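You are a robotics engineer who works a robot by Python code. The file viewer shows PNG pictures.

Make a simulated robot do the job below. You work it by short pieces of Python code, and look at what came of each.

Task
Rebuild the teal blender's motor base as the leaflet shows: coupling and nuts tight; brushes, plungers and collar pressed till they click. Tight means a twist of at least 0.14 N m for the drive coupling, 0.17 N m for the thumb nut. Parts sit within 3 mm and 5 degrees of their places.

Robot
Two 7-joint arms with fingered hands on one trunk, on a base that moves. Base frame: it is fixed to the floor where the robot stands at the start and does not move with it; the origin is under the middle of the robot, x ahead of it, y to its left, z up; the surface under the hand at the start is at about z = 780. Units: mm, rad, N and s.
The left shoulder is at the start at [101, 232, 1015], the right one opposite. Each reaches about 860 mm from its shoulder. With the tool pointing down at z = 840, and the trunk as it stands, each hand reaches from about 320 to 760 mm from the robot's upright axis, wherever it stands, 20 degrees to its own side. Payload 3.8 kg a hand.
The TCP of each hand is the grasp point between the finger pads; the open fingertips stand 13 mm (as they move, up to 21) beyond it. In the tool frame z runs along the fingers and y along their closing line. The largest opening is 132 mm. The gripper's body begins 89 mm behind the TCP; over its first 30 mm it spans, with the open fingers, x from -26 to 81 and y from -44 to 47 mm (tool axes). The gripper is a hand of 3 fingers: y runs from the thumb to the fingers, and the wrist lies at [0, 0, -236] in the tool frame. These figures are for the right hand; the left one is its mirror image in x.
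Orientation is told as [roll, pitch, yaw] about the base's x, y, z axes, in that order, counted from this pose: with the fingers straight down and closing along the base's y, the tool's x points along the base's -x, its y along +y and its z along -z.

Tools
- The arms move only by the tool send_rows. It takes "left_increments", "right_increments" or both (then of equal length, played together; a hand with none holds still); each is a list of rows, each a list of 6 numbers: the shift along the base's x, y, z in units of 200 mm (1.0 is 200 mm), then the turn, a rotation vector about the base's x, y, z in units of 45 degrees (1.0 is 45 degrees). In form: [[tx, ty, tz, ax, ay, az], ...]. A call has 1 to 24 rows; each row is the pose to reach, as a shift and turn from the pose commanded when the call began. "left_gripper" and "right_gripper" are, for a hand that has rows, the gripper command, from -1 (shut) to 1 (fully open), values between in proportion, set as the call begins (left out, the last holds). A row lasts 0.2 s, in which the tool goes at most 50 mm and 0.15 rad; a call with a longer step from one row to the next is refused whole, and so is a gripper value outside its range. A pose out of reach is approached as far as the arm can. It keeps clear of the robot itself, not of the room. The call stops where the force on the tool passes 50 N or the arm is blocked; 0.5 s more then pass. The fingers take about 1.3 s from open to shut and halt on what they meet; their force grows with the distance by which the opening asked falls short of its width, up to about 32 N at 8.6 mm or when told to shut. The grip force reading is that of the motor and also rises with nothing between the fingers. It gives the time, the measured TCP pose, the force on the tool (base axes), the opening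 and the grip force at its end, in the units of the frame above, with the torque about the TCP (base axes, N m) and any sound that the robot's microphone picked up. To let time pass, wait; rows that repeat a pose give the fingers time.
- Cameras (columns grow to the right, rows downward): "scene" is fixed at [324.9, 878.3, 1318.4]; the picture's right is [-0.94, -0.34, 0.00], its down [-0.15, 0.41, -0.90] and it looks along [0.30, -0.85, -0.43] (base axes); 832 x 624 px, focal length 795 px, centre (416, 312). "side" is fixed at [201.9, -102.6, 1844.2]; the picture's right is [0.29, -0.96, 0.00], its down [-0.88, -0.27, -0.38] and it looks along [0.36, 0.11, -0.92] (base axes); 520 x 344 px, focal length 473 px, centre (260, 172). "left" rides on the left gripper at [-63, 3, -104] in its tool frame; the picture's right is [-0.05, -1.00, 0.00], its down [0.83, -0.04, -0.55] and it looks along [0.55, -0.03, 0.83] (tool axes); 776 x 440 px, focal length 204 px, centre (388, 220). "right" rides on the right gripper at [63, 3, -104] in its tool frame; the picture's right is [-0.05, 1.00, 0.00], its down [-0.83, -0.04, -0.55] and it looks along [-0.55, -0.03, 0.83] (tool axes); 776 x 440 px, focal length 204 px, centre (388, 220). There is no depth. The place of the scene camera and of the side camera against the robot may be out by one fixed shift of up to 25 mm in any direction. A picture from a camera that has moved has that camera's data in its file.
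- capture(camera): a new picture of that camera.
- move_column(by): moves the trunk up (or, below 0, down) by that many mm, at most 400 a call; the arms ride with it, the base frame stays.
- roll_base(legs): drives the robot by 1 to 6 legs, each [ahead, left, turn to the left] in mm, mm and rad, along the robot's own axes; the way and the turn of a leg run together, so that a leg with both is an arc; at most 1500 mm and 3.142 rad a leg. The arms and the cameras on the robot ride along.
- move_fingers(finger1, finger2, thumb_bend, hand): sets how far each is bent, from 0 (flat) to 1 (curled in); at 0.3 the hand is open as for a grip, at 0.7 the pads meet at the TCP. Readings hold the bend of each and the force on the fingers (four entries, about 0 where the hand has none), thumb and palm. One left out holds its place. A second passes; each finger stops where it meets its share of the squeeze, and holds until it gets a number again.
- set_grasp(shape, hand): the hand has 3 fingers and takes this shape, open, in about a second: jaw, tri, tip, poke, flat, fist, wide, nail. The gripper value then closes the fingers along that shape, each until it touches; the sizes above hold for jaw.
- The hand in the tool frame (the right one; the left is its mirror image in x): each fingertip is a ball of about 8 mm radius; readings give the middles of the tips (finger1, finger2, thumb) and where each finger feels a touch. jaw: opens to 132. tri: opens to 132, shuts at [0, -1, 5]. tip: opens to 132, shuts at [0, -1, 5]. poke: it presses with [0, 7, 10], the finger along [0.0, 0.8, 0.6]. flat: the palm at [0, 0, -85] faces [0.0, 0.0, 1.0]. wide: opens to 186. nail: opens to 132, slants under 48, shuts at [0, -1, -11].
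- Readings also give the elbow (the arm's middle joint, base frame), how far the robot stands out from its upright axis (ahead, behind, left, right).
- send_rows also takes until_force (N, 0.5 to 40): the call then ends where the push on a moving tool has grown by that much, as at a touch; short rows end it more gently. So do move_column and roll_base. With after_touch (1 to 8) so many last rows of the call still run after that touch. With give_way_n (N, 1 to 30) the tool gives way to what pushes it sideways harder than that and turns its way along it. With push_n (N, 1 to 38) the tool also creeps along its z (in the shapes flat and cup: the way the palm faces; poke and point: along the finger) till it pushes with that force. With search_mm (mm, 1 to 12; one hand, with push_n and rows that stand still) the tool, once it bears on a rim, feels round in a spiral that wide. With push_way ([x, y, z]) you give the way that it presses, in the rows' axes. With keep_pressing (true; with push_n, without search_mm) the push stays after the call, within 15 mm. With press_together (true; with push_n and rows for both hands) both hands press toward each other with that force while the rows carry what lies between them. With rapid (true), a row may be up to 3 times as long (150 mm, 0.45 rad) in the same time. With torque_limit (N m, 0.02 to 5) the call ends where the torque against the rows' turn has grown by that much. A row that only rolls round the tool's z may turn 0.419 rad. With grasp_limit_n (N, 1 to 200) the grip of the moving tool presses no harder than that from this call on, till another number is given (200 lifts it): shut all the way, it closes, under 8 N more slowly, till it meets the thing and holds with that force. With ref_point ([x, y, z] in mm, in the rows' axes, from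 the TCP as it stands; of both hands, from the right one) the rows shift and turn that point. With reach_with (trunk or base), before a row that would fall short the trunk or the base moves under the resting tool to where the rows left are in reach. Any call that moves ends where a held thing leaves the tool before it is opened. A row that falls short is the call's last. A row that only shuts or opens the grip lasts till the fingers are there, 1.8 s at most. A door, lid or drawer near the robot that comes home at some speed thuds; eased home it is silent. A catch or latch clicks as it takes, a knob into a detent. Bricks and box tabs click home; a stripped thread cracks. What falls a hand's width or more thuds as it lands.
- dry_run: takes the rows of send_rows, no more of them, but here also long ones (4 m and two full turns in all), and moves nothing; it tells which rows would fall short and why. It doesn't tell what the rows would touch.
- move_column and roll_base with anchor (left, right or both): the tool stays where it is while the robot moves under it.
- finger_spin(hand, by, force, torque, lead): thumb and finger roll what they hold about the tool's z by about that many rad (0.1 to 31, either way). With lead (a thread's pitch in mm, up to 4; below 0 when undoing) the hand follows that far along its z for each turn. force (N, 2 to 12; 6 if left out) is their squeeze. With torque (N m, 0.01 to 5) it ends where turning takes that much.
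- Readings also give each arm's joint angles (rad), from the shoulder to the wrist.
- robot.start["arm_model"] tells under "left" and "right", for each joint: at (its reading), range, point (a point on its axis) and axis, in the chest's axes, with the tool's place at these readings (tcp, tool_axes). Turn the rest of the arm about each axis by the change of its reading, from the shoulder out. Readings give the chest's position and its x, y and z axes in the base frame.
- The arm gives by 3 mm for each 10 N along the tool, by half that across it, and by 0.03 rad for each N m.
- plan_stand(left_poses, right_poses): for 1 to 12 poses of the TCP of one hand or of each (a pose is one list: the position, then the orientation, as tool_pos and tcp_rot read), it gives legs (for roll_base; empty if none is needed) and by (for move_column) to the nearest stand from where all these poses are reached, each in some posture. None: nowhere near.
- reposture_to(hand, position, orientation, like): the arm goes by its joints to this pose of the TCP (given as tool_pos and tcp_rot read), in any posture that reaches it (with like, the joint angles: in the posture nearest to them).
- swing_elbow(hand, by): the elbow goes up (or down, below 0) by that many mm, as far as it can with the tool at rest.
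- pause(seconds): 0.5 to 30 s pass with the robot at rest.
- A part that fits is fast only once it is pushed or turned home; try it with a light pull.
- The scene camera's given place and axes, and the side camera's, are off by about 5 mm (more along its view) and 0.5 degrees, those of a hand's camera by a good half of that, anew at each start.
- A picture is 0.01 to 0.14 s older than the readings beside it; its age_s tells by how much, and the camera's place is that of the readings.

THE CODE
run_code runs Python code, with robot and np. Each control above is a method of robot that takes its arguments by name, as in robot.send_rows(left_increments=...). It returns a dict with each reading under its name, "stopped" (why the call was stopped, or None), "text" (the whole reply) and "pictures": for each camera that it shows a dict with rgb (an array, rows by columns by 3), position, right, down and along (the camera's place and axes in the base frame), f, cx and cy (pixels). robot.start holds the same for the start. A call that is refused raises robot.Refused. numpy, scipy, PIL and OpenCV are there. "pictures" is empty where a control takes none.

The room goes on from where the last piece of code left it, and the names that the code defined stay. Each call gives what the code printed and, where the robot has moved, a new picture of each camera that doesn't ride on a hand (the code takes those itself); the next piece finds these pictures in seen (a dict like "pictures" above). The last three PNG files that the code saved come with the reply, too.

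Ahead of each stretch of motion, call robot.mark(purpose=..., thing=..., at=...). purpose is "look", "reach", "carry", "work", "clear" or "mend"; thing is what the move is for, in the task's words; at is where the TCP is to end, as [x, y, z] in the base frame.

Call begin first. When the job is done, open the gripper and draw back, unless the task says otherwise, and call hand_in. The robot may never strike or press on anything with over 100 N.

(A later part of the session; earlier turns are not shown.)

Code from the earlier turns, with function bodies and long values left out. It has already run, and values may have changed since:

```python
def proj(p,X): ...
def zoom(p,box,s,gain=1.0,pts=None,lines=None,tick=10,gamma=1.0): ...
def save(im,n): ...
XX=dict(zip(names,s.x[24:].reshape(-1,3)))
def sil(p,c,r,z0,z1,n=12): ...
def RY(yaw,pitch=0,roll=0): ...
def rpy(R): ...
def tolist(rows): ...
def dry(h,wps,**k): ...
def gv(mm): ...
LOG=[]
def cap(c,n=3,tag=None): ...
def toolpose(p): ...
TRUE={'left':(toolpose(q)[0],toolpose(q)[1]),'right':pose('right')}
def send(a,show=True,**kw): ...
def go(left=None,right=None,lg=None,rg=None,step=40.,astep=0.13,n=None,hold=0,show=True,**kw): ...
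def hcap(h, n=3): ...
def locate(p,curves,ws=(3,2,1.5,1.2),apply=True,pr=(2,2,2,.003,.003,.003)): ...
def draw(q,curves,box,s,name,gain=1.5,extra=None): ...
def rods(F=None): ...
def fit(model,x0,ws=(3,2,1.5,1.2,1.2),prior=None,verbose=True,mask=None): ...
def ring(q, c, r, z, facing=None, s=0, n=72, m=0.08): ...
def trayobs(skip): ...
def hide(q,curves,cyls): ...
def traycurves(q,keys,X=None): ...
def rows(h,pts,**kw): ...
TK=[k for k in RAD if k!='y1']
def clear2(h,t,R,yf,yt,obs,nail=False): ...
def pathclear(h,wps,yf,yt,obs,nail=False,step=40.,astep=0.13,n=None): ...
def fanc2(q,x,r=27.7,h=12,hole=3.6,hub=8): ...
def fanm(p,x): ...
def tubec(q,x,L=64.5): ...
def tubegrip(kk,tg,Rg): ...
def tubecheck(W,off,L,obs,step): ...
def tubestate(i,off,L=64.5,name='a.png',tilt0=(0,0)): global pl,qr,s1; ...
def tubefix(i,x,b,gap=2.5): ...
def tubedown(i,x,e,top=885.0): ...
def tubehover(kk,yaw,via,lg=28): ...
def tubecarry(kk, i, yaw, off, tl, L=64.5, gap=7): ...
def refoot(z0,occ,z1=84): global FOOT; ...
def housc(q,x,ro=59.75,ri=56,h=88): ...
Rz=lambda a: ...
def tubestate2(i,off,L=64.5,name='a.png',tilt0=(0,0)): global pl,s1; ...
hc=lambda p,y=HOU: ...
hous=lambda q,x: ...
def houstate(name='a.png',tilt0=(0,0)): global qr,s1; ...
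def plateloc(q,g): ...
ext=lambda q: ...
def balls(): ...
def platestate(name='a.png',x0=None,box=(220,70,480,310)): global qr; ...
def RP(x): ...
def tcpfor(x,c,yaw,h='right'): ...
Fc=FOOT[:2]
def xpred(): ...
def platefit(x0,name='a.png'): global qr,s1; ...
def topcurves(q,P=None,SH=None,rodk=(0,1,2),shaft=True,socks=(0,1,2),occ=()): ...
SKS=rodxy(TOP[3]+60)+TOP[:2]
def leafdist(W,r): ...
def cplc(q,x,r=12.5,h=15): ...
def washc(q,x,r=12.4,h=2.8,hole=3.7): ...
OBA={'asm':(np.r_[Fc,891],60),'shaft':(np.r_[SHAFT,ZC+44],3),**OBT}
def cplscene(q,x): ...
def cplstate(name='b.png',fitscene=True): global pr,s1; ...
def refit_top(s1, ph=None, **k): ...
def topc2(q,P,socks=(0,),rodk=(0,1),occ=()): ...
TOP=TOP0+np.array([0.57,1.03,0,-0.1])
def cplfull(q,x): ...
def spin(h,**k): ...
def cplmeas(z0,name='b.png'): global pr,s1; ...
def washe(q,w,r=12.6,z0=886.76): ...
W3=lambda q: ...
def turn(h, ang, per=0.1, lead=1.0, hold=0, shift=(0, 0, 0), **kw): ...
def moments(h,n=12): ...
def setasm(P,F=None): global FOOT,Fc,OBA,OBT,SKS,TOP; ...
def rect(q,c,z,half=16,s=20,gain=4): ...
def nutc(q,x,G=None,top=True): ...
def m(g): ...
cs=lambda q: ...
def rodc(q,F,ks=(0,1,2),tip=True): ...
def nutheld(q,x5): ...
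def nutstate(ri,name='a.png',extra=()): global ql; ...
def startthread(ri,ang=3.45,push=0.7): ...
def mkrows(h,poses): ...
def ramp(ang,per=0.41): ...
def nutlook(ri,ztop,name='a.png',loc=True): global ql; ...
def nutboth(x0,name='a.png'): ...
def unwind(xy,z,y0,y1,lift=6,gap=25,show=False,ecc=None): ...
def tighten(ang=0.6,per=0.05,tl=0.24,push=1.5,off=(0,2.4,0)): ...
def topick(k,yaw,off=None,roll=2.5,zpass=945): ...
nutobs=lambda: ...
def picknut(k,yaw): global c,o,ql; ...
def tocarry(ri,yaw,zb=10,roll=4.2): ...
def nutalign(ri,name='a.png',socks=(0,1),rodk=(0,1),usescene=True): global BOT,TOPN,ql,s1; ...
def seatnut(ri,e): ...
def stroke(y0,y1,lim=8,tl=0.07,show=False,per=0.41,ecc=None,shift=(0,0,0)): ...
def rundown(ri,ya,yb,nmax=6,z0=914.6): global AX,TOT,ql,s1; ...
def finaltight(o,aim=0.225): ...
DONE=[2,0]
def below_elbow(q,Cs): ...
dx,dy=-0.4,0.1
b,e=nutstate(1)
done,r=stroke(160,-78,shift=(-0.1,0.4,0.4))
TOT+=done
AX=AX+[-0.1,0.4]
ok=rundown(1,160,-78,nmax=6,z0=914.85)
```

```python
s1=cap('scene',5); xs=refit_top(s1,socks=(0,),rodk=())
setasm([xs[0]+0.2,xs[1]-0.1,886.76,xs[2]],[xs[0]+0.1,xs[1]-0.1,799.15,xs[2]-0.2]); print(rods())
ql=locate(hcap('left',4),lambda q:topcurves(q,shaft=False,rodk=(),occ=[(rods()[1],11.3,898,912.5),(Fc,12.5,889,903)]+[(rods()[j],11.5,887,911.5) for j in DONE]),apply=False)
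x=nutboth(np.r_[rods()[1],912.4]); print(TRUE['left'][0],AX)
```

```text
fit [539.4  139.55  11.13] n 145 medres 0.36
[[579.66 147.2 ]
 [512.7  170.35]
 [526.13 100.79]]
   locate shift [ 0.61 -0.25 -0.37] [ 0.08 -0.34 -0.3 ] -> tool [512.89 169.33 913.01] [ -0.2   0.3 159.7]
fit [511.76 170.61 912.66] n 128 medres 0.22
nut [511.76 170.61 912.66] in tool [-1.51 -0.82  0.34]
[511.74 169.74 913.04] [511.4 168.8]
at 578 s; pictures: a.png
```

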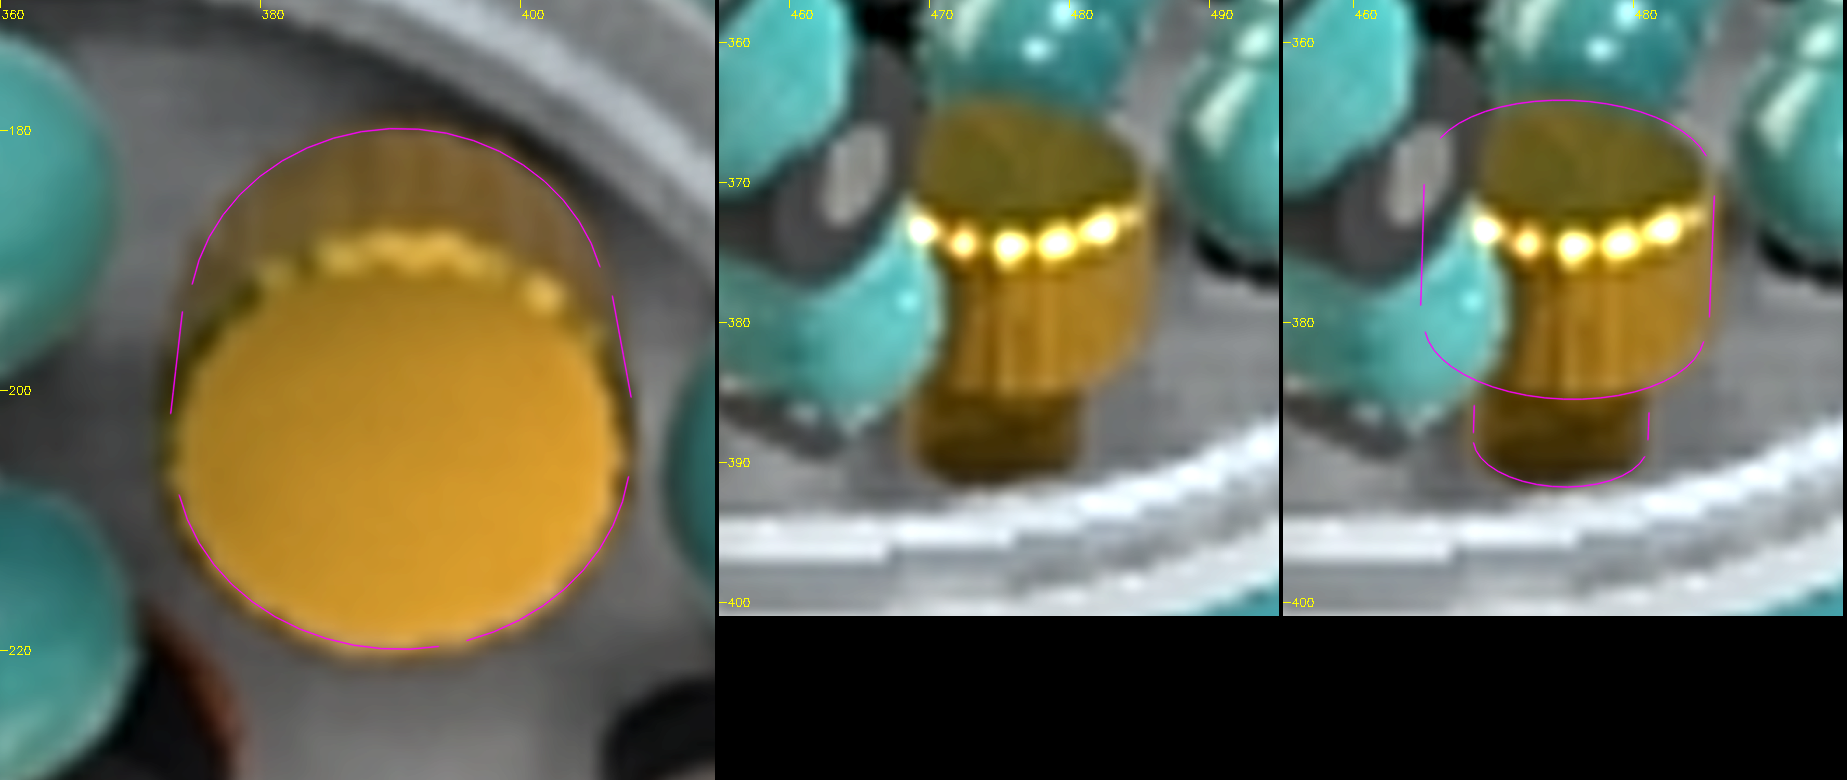

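```python
t,R=TRUE['left']; ECC=np.array([0,1.7,0]); sh=R@np.array([-1.2,-2.3,0]); sh[2]=0
try: done,r=stroke(160,-78,shift=sh)
except robot.Refused as e:
    print('refused',e); ECC=np.array([0,1.0,0]); sh=R@np.array([-1.2,-1.7,0]); sh[2]=0; done,r=stroke(160,-78,shift=sh)
TOT+=done; AX=(TRUE['left'][0]+TRUE['left'][1]@ECC)[:2]; print(AX)
ok=rundown(1,160,-78,nmax=3,z0=914.85); print(ok,TOT)
x,o=nutlook(1,910.5,loc=False)
```

```text
stroke 238 deg None F [1.8, -2.1, 0.0] M [0.0, -0.02, 0.01] ff [4.1, 3.7, 0.0, 0.1, 5.3, 0.0] pos [509.1, 169.7, 911.9] j [2.059, 1.276, -1.045, 2.07, -1.269, 1.761, -1.627]
[510.82 170.71]
   locate shift [-0.35 -0.51  0.11] [ 0.27 -0.02 -0.1 ] -> tool [511.05 172.19 912.43] [ -0.26  -0.07 159.9 ]
   expected top 911.8 scene [512.13 170.3  911.75] hand [512.04 170.3  911.79] in tool [1.58 1.43 0.64]
stroke 238 deg None F [-3.5, -0.8, 0.7] M [-0.02, -0.02, 0.05] ff [3.1, 3.6, 0.0, 0.0, 8.3, 0.0] pos [510.3, 168.5, 911.3] j [2.061, 1.272, -1.058, 2.066, -1.271, 1.758, -1.627]
   locate shift [ 0.18 -0.7   0.22] [ 0.13 -0.03 -0.17] -> tool [512.53 171.49 911.93] [ -0.13  -0.01 159.83]
   expected top 911.1 scene [511.99 170.29 911.11] hand [512.17 170.3  911.13] in tool [0.08 1.25 0.8 ]
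stroke 238 deg stopped in row 13 (left hand): the torque grew by the amount asked; the commanded pose is now the measured one F [-1.2, 3.3, -0.2] M [-0.01, -0.01, 0.11] ff [4.8, 7.9, 0.0, 0.0, 8.0, 0.0] pos [510.7, 171.9, 910.8] j [2.04, 1.274, -1.052, 2.07, -1.283, 1.754, -1.628]
total 1583.0219352797058
True 1583.0219352797058
nut top [512.21 168.27 912.42] in tool [-2.31  1.67 -1.36]
at 597 s; pictures: scene, side, a.png
```

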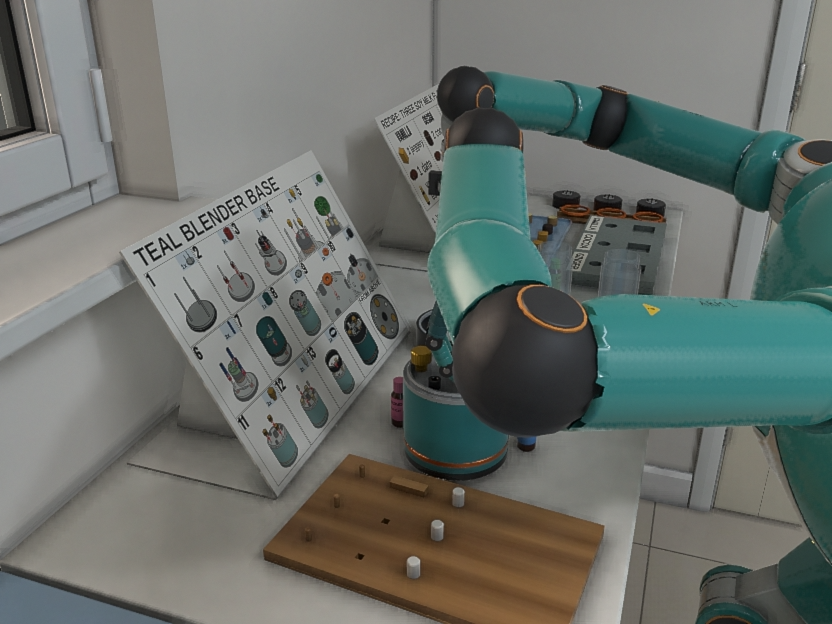

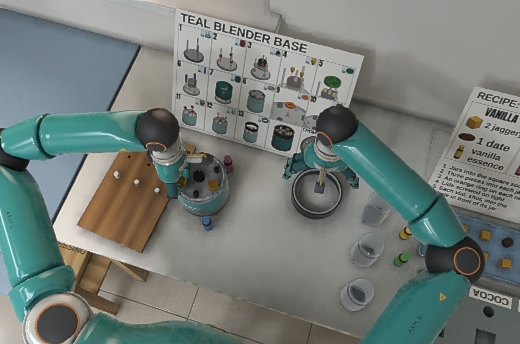

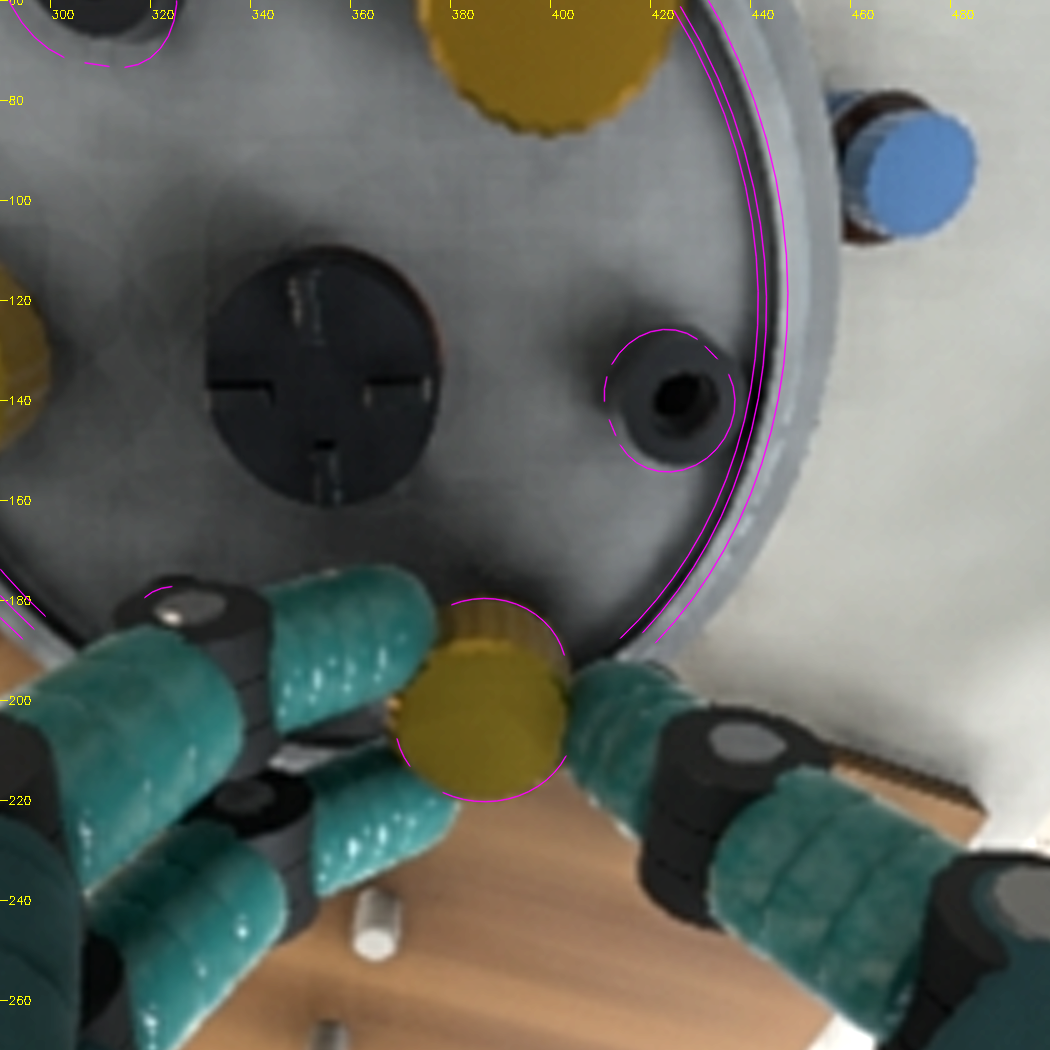

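```python
y=np.degrees(rpy(TRUE['left'][1]))[2]
r=unwind(AX,909.6,y,-28,lift=0,gap=24,ecc=np.array([0,2.2,0]),show=True)
ql=hcap('left',4); t,R=toolpose(ql)
x=fit(lambda x:[(ql,C) for C in nutc(ql,x)],np.r_[AX,910.6],prior=(2,2,0.02)); o=R.T@(x-t); print('in tool',o)
save(draw(ql,nutc(ql,x)+topcurves(ql,shaft=False),(290,80,500,270),5,None,1.5),'a.png')
if abs(o[0])<2.5 and abs(o[1]-2.2)<2.5:
    r=finaltight([o[0]*0.7,2.3+(o[1]-2.3)*0.8]); qb=hcap('left',3); save(zoom(qb,(330,150,450,260),9,1.6),'b.png')
```

```text
t 599.2 stopped: None
   left joints allow a turn about the tool's z of [2.269, -3.84]
   left [511.9, 166.7, 910.0] [ -0.23   0.23 -27.62] F [0.9, -0.1, 0.1] M [0.01, 0.02, -0.02] gap 21.4 gf 0.1 ff [0.0, 0.1, 0.0, 0.0, 0.0, 0.0]
fit [511.65 171.58 910.6 ] n 48 medres 0.38
in tool [ 0.6   3.06 -0.99]
t 600.5 stopped: None
   left_mean force [0.77, -2.74, 0.15]
   left_touch [[-6.6, 11.8, 4.8], [7.9, 11.3, 5.0], [1.5, -8.2, 4.4]]
   right_mean force [-0.18, -0.14, -0.18]
   left joints allow a turn about the tool's z of [2.269, -3.84]
   left [513.1, 167.7, 908.6] [ -0.29   0.23 -27.85] F [1.0, -1.9, 0.5] M [0.01, -0.03, -0.02] gap 13.2 gf 29.2 ff [12.8, 13.5, 0.0, 0.0, 27.0, 0.1]
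   est left [510.65 169.32 910.1 ] [ -0.   0. -28.]
[[-11.2, 14.8, 5.0], [12.3, 15.0, 5.8], [0.5, -13.9, 3.9]]
t 602.2 stopped: None
   left_touch [[-6.0, 12.2, 5.7], [7.7, 11.3, 5.3], [1.2, -8.0, 4.3]]
   left joints allow a turn about the tool's z of [1.92, -4.189]
   left [511.2, 169.1, 909.1] [  0.11   0.11 -44.63] F [-0.5, -0.7, 0.1] M [0.0, -0.02, 0.16] gap 13.2 gf 29.5 ff [12.0, 17.3, 0.0, 0.1, 27.2, 0.1]
   turned 16.8 deg [[-11.2, 14.8, 5.0], [12.3, 15.0, 5.8], [0.3, -14.0, 3.5]]
t 603.4 stopped: None
   left_touch [[-8.8, 12.1, 4.9], [7.0, 10.9, 5.3], [0.8, -8.1, 3.8]]
   left joints allow a turn about the tool's z of [1.745, -4.363]
   left [511.4, 170.3, 908.1] [ -0.06  -0.11 -56.15] F [0.2, 0.2, -0.3] M [0.04, -0.04, 0.2] gap 13.4 gf 29.4 ff [12.4, 19.4, 0.1, 0.0, 27.3, 0.0]
   turned 11.5 deg [[-11.2, 14.8, 5.0], [12.3, 15.0, 5.8], [0.3, -14.0, 3.5]]
t 604.1 stopped: None
   left_touch [[-7.7, 12.3, 4.8], [8.0, 10.9, 5.0], [0.7, -7.9, 4.0]]
   left joints allow a turn about the tool's z of [1.571, -4.363]
   left [511.1, 170.6, 908.1] [  0.23  -0.06 -61.99] F [0.3, -1.3, 0.8] M [0.07, -0.03, 0.21] gap 13.4 gf 29.0 ff [12.9, 19.4, 0.1, 0.0, 27.9, 0.0]
   turned 5.8 deg [[-11.2, 14.8, 5.0], [12.3, 15.0, 5.8], [0.3, -14.0, 3.5]]
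t 604.8 stopped: None
   left_touch [[-8.7, 12.7, 4.9], [7.6, 10.6, 4.1], [1.2, -8.0, 4.3]]
   left joints allow a turn about the tool's z of [1.571, -4.538]
   left [511.5, 170.8, 908.3] [  0.11   0.23 -67.38] F [0.5, 0.1, 0.4] M [0.05, -0.06, 0.26] gap 13.4 gf 29.2 ff [13.1, 20.0, 0.0, 0.0, 28.1, 0.0]
   turned 5.4 deg [[-11.2, 14.8, 5.0], [12.3, 15.0, 5.8], [0.3, -14.0, 3.5]]
steady [0.03, -0.03, 0.28] [0.56, -0.14, 0.25]
at 605 s; pictures: scene, side, a.png, b.png
```

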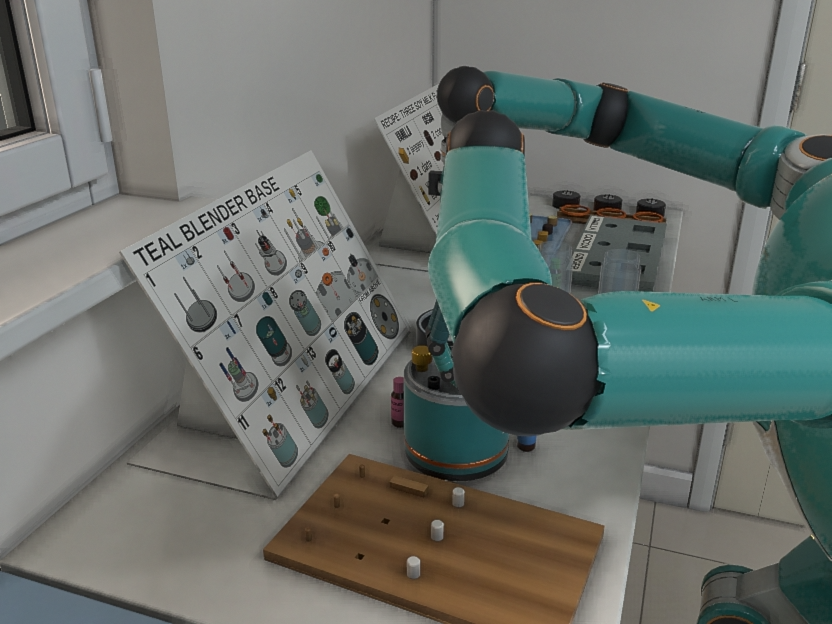

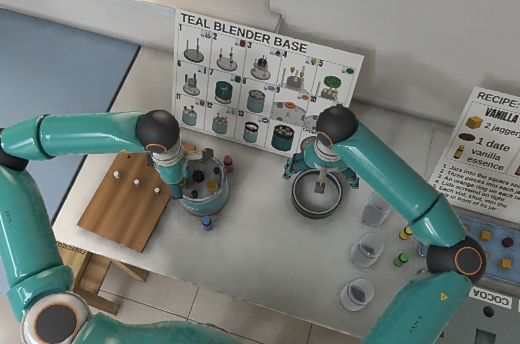

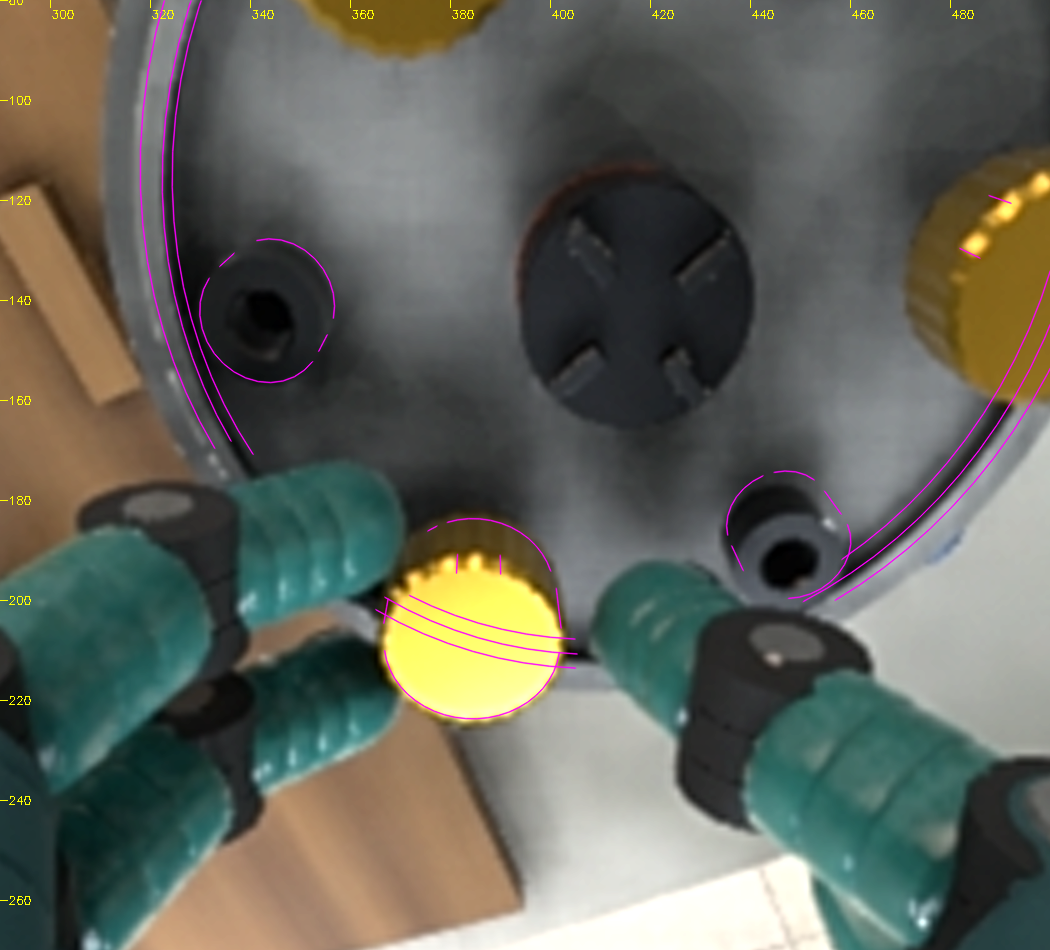

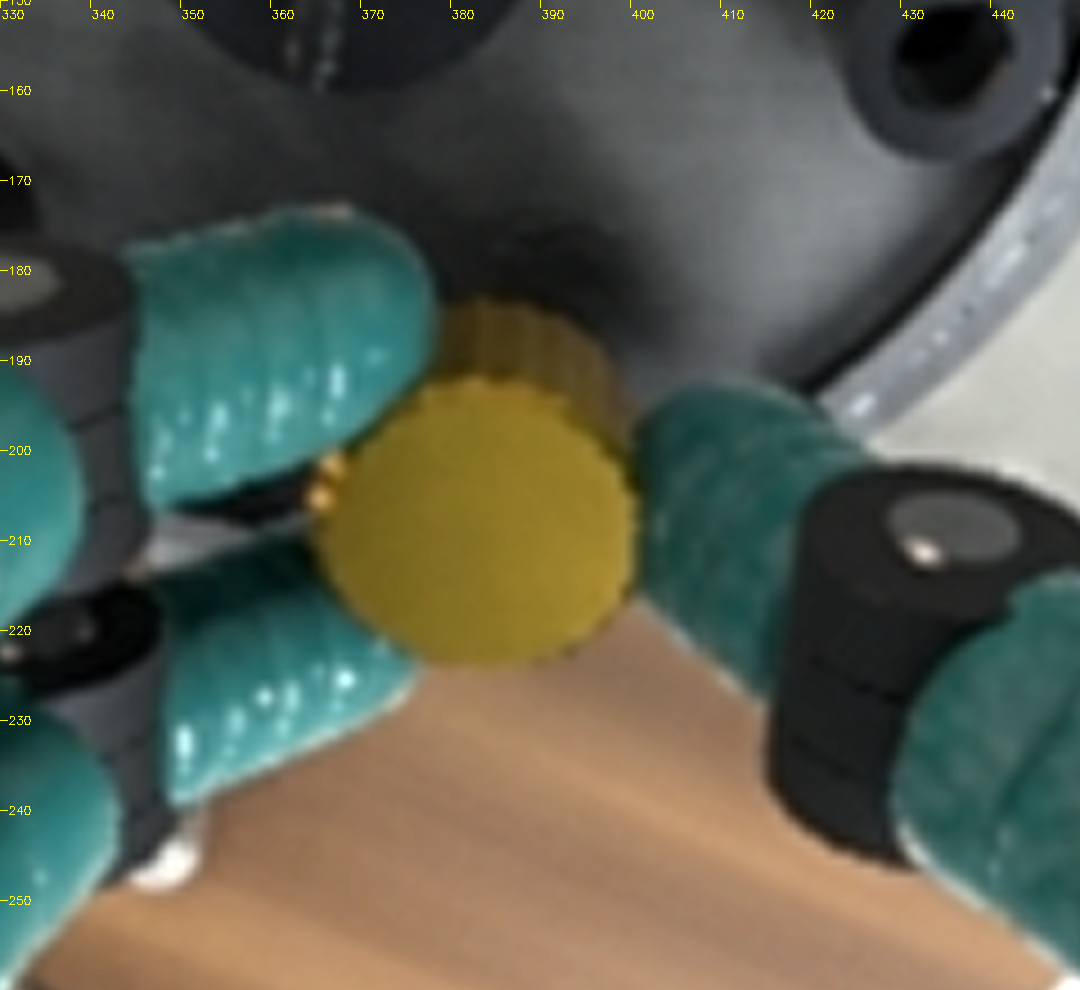

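```python
DONE=[2,0,1]
s1=cap('scene',6); save(zoom(s1,(295,285,405,440),7,1.5),'a.png')
pr=hcap('right',4); save(zoom(pr,(0,0,776,440),2,1.2,tick=50),'b.png')
setasm([539.5,139.8,886.76,10.0],[539.5,139.8,799.15,10.0])
def topobs(): return {'cpl':(np.r_[Fc,902.4],12.3),'teeth':(np.r_[Fc,906.4],11.3),**nutobs()}
for i in range(3):
    th=TOP[3]+60+120*i
    for yaw in (th-90,th+90):
        print(i,round(yaw),'insert',clear2('left',np.r_[SKS[i],914]-RY(yaw)@[0,3,0],RY(yaw),17,18,topobs()),'press',clear2('left',np.r_[SKS[i],913.6]-RY(yaw)@[0,-13,13],RY(yaw),13,13,topobs()))
for yaw in range(60,140,10): print(yaw,clear2('left',XX['w1']+[0,0,-2]-RY(yaw)@[0,3,0],RY(yaw),20,21,{'asm':(np.r_[Fc,891],60),**nutobs()}))
print(trayobs([]).keys())
```

```text
0 -20 insert {'teeth': 0.3, 'cpl': 2.1, 'nut0': 15.8, 'nut1': 15.8} press {'nut0': 23.1, 'nut1': 23.1, 'teeth': 23.9, 'cpl': 25.9}
0 160 insert {'nut0': 4.1, 'nut1': 4.1, 'teeth': 8.0, 'cpl': 9.6} press {'nut0': 8.4, 'nut1': 8.4, 'teeth': 9.1, 'cpl': 12.4}
1 100 insert {'teeth': 0.3, 'cpl': 2.1, 'nut2': 15.8, 'nut1': 15.8} press {'nut2': 23.1, 'nut1': 23.1, 'teeth': 23.9, 'cpl': 25.9}
1 280 insert {'nut2': 4.1, 'nut1': 4.1, 'teeth': 8.0, 'cpl': 9.6} press {'nut2': 8.4, 'nut1': 8.4, 'teeth': 9.1, 'cpl': 12.4}
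2 220 insert {'teeth': 0.3, 'cpl': 2.1, 'nut2': 15.8, 'nut0': 15.8} press {'nut2': 23.1, 'nut0': 23.1, 'teeth': 23.9, 'cpl': 25.9}
2 400 insert {'nut2': 4.1, 'nut0': 4.1, 'teeth': 8.0, 'cpl': 9.6} press {'nut2': 8.4, 'nut0': 8.4, 'teeth': 9.1, 'cpl': 12.4}
60 {'asm': 7.6, 'nut1': 12.9, 'nut0': 55.7, 'nut2': 83.1}
70 {'asm': 7.9, 'nut1': 11.5, 'nut0': 60.3, 'nut2': 79.8}
80 {'nut1': 7.5, 'asm': 8.3, 'nut0': 60.7, 'nut2': 76.6}
90 {'nut1': 5.8, 'asm': 8.7, 'nut0': 61.1, 'nut2': 75.1}
100 {'nut1': 6.8, 'asm': 9.1, 'nut0': 57.9, 'nut2': 75.3}
110 {'asm': 9.6, 'nut1': 10.2, 'nut0': 54.6, 'nut2': 77.4}
120 {'asm': 10.0, 'nut1': 15.5, 'nut0': 53.0, 'nut2': 81.0}
130 {'asm': 10.5, 'nut1': 16.3, 'nut0': 53.4, 'nut2': 85.9}
dict_keys(['w1', 'w2', 'w3', 'blk0', 'blk1', 'blk2'])
at 605 s; pictures: a.png, b.png
```

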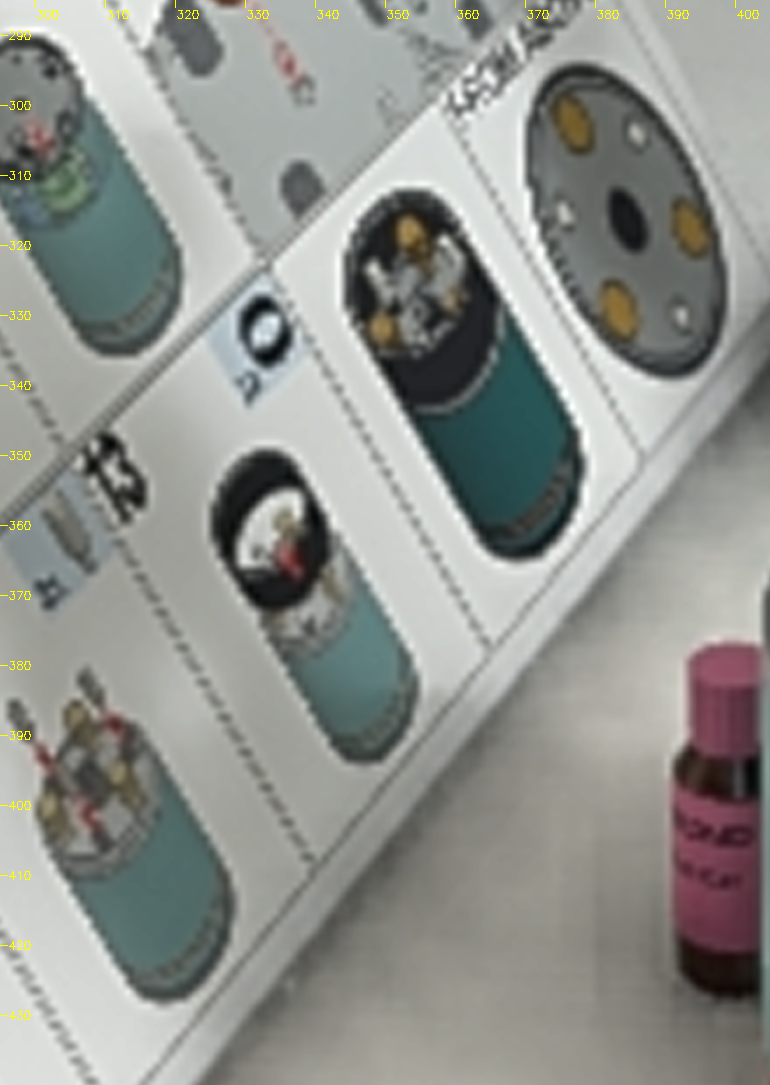

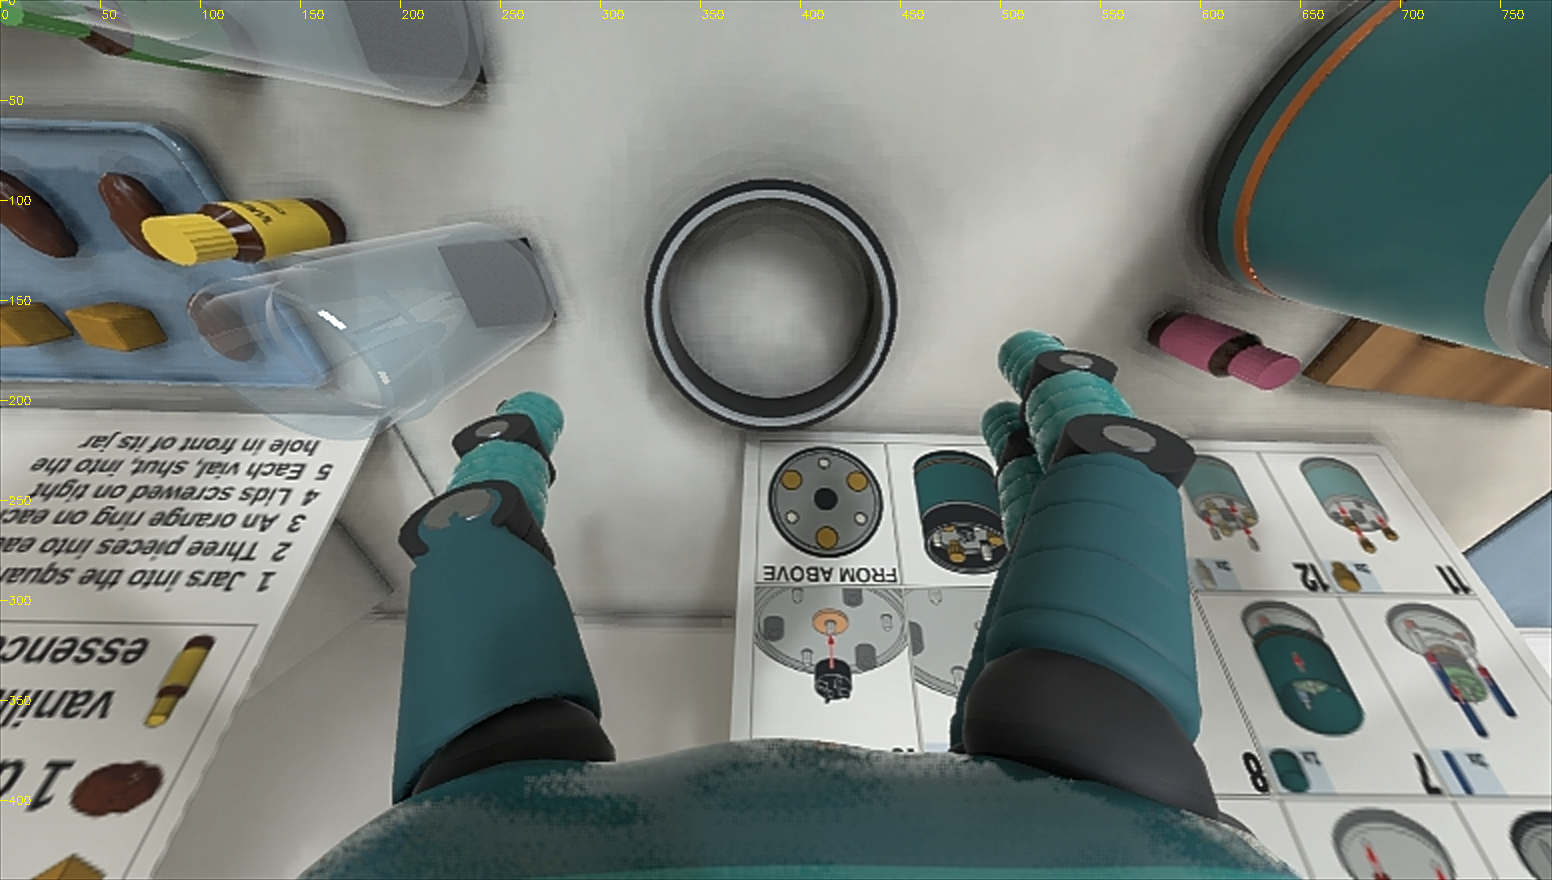

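```python
pr=hcap('right',8)
save(np.rot90(zoom(pr,(375,215,515,295),13,1.15,tick=None),2).copy(),'a.png')
save(zoom(pr,(315,80,460,225),7,1.8),'b.png')
s2=cap('side',10)
save(zoom(s2,(228,105,350,222),9,1.2),'c.png')
print([(p['cam'],p['st']['time_s']) for p in LOG if p['cam'] in('right',)][:40])
```

```text
[('right', 4.2), ('right', 5.7), ('right', 7.8), ('right', 9.4), ('right', 14.2), ('right', 17.4), ('right', 21.7), ('right', 27.7), ('right', 71.9), ('right', 76.2), ('right', 84.3), ('right', 84.3), ('right', 85.1), ('right', 87.3), ('right', 91.7), ('right', 95.6), ('right', 106.0), ('right', 138.2), ('right', 154.5), ('right', 157.7), ('right', 166.5), ('right', 167.4), ('right', 179.6), ('right', 179.6), ('right', 180.5), ('right', 191.5), ('right', 199.5), ('right', 205.5), ('right', 208.9), ('right', 210.7), ('right', 211.4), ('right', 213.0), ('right', 216.6), ('right', 218.3), ('right', 219.6), ('right', 221.4), ('right', 223.4), ('right', 223.4), ('right', 226.4), ('right', 227.8)]
at 605 s; pictures: a.png, b.png, c.png
```

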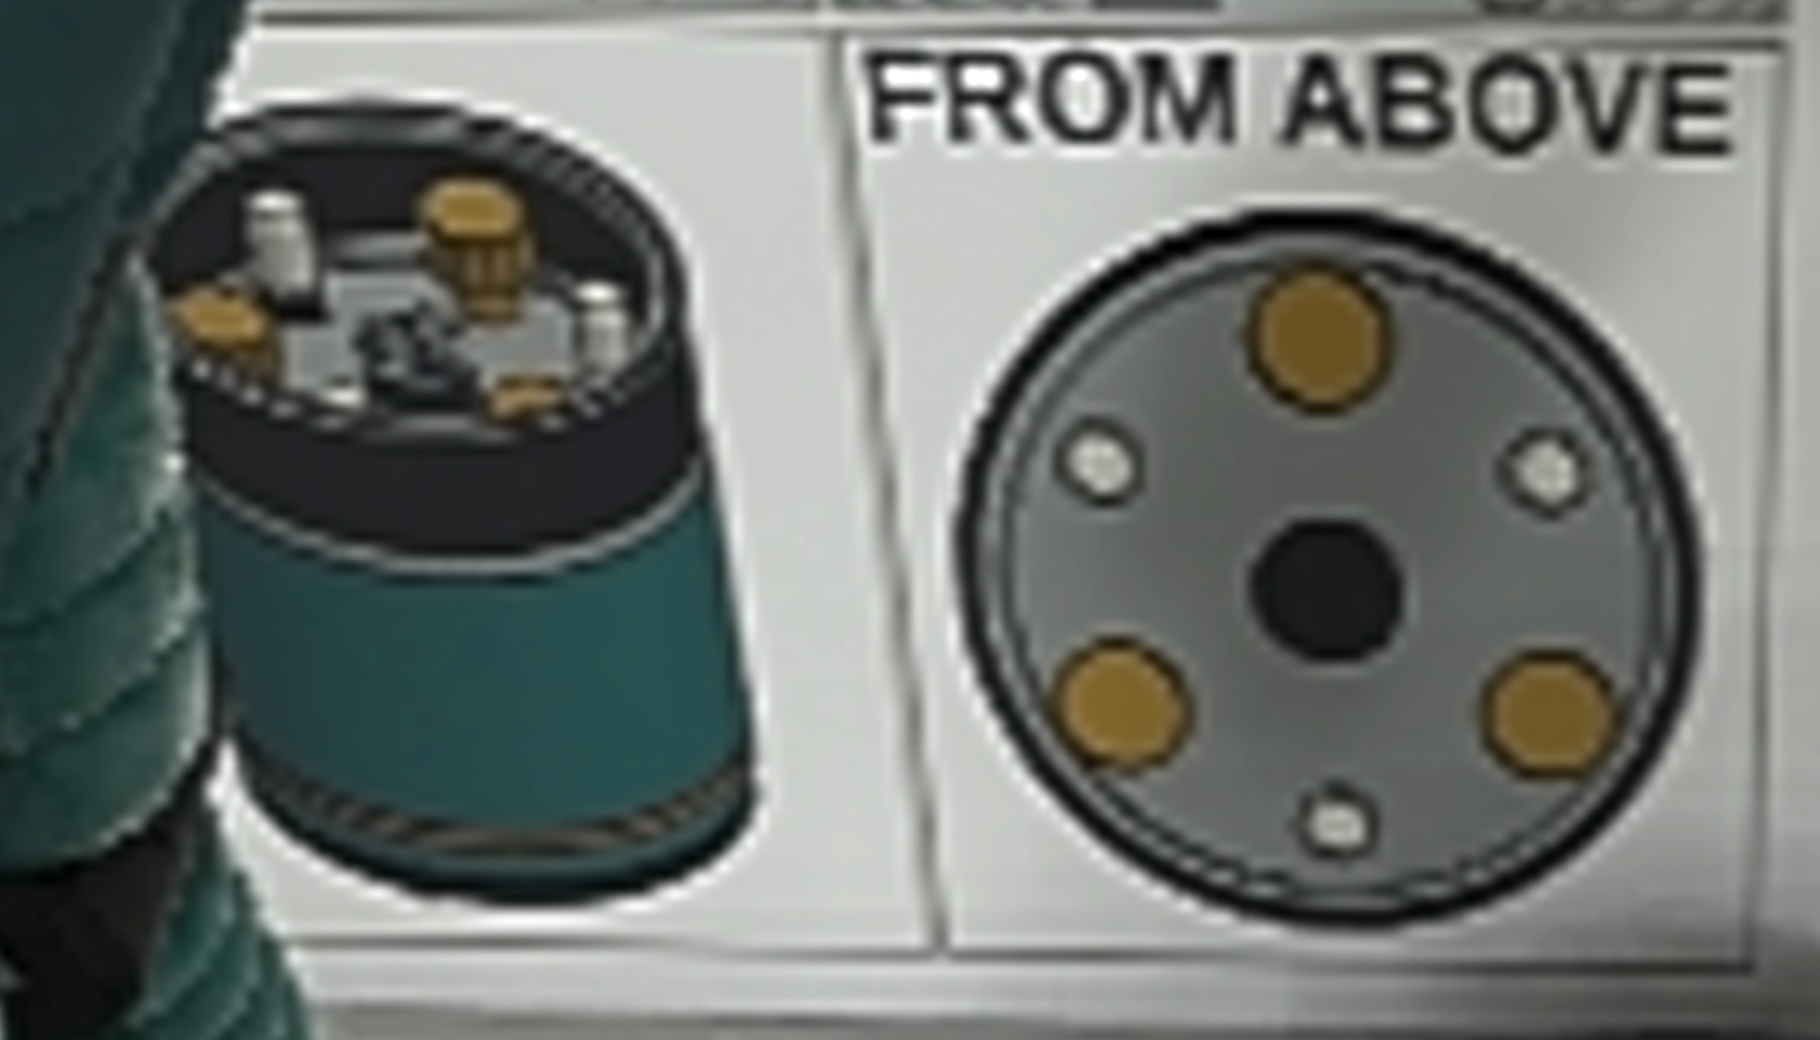

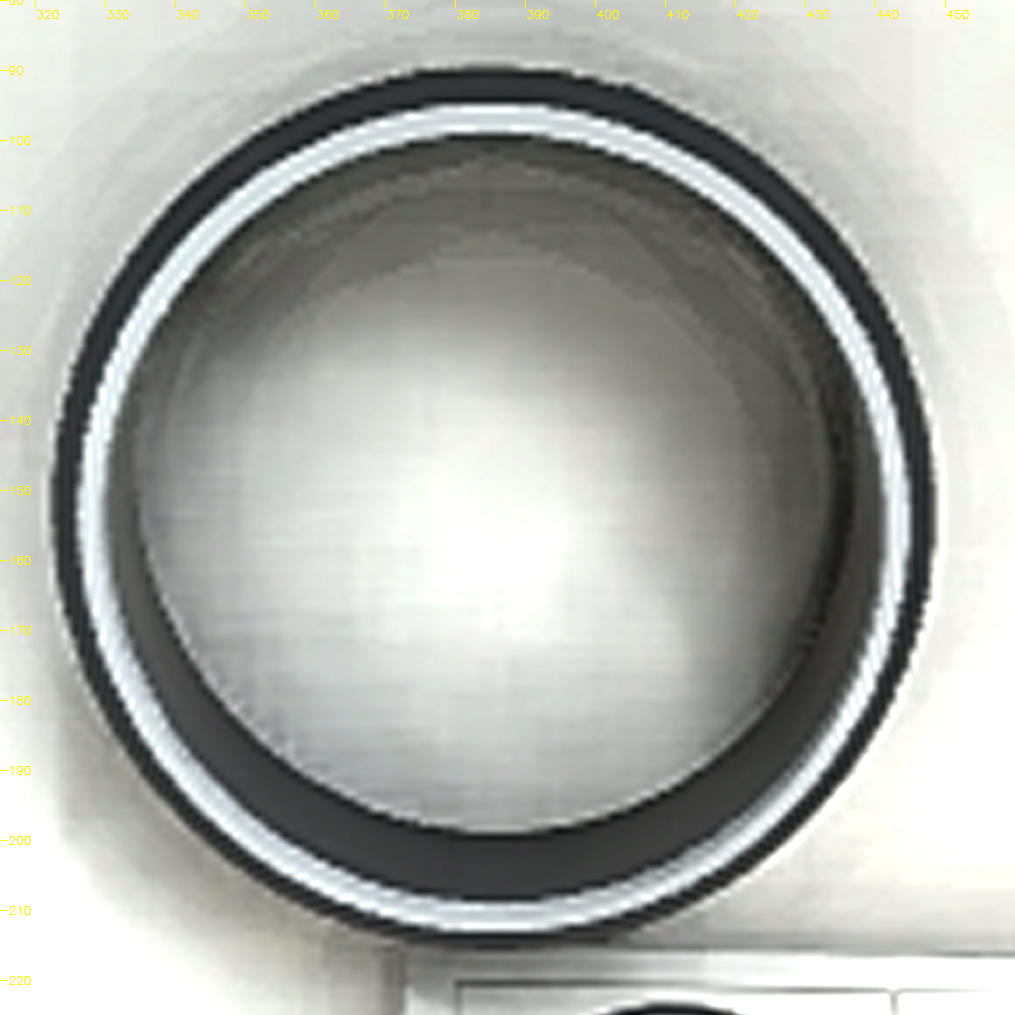

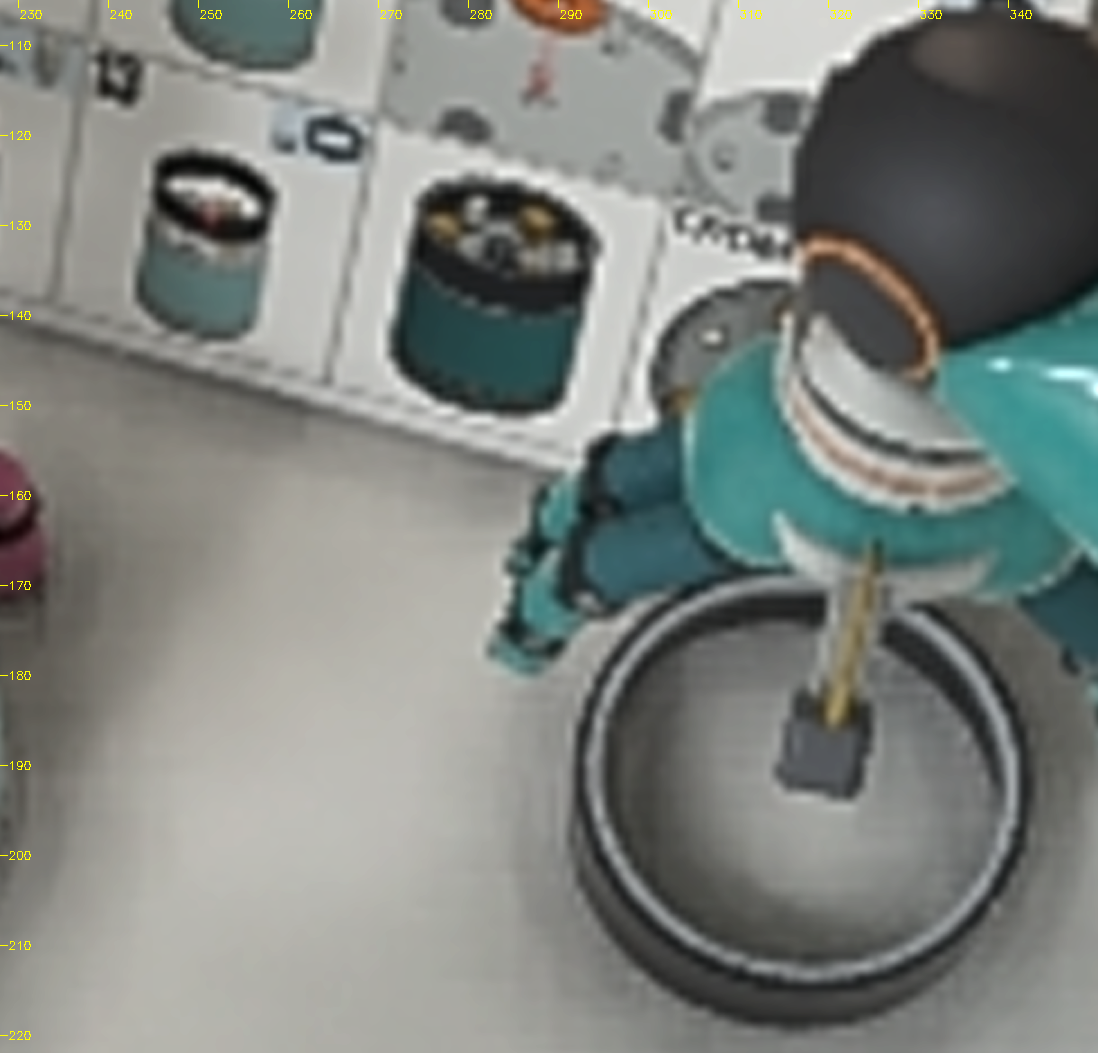

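```python
robot.mark(purpose='clear',thing='thumb nut',at=[511.,171.,930.])
TRUE['left']=(np.array([511.0,171.0,908.3]),RY(-67.4,0,0))
r=send({'left_increments':tolist([[0]*6,[0,0,7/200,0,0,0],[0,0,22/200,0,0,0]]),'left_gripper':gv(25)},grasp_limit_n=200)
OFFW=np.array([0,3.0,0.])
W,tn,Rn=topick('w3',-80,off=OFFW,roll=4.0)
print(pathclear('left',W+[(tn,Rn)],22,22,{**OBA,**nutobs(),**{k:v for k,v in trayobs([]).items() if k!='w3'}},astep=0.145)); d=dry('left',W,astep=0.145)
PLG=np.array([5.5,17.,3.2,27.])
def plc(q,x,G=None,stem=True):
    rh,hh,rs,H=PLG if G is None else G
    o=[ring(q,x[:2],rh-0.3,x[2]-0.3,False,-1,30,m=0.2)]+sil(q,x[:2],rh,x[2]-hh+1,x[2]-1.5,8)+[ring(q,x[:2],rh-0.1,x[2]-hh,True,0,30)]
    if stem: o+=hide(q,[ring(q,x[:2],rs-0.4,x[2]-H,True,0,24)]+sil(q,x[:2],rs,x[2]-H+1.5,x[2]-hh-1,8),[(x[:2],rh+0.3,x[2]-hh-0.6,x[2])])
    return o
if 'every row' in d['text']:
    robot.mark(purpose='reach',thing='plunger',at=[float(v) for v in tn])
    r=go(left=W,lg=26,astep=0.145); print(r['left_joint angles'])
    ql=locate(hcap('left',4),lambda q:traycurves(q,TK)); s1=cap('scene',5); u=proj(s1,XX['w3'])
    save(draw(ql,traycurves(q=ql,keys=TK),(280,60,500,260),5,None,1.3),'a.png')
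```

```text
t 606.9 stopped: None
   left joints allow a turn about the tool's z of [1.571, -4.538]
   left [510.0, 170.7, 931.9] [  0.11   0.11 -67.9 ] F [-0.5, -0.6, -0.3] M [-0.02, 0.0, 0.01] gap 25.2 gf 0.0 ff [0.0, 0.0, 0.1, 0.0, 0.0, 0.0]
   est left [510.96 170.99 930.36] [  0.     0.   -67.42]
(9, {'nut1': (11.4, array([511., 174., 932.])), 'cpl': (20.1, array([511., 174., 932.])), 'sock0': (24.3, array([511., 174., 932.])), 'asm': (27.8, array([511., 174., 932.]))})
8 every row is in reach
left fingertips at the last pose, as now bent (base frame): [[535.0, 344.0, 832.0], [531.0, 367.0, 832.0], [493.0, 349.0, 830.0]]
t 609.0 stopped: None
   left joints allow a turn about the tool's z of [0.698, -5.061]
   left [514.1, 353.2, 834.1] [  3.95  -0.11 -80.5 ] F [-0.4, -0.7, -0.8] M [-0.02, 0.0, 0.01] gap 26.7 gf 0.1 ff [0.0, 0.0, 0.0, 0.1, 0.1, 0.1]
   est left [513.87 353.05 834.53] [  3.98  -0.04 -80.19]
[1.62, 1.796, -1.037, 2.129, -1.433, 1.424, -2.197]
   locate shift [ 5.78 -5.03 -4.05] [ 2.38  2.61 -0.61] -> tool [515.57 352.47 833.56] [  1.8    2.74 -80.85]
at 609 s; pictures: scene, side, a.png
```

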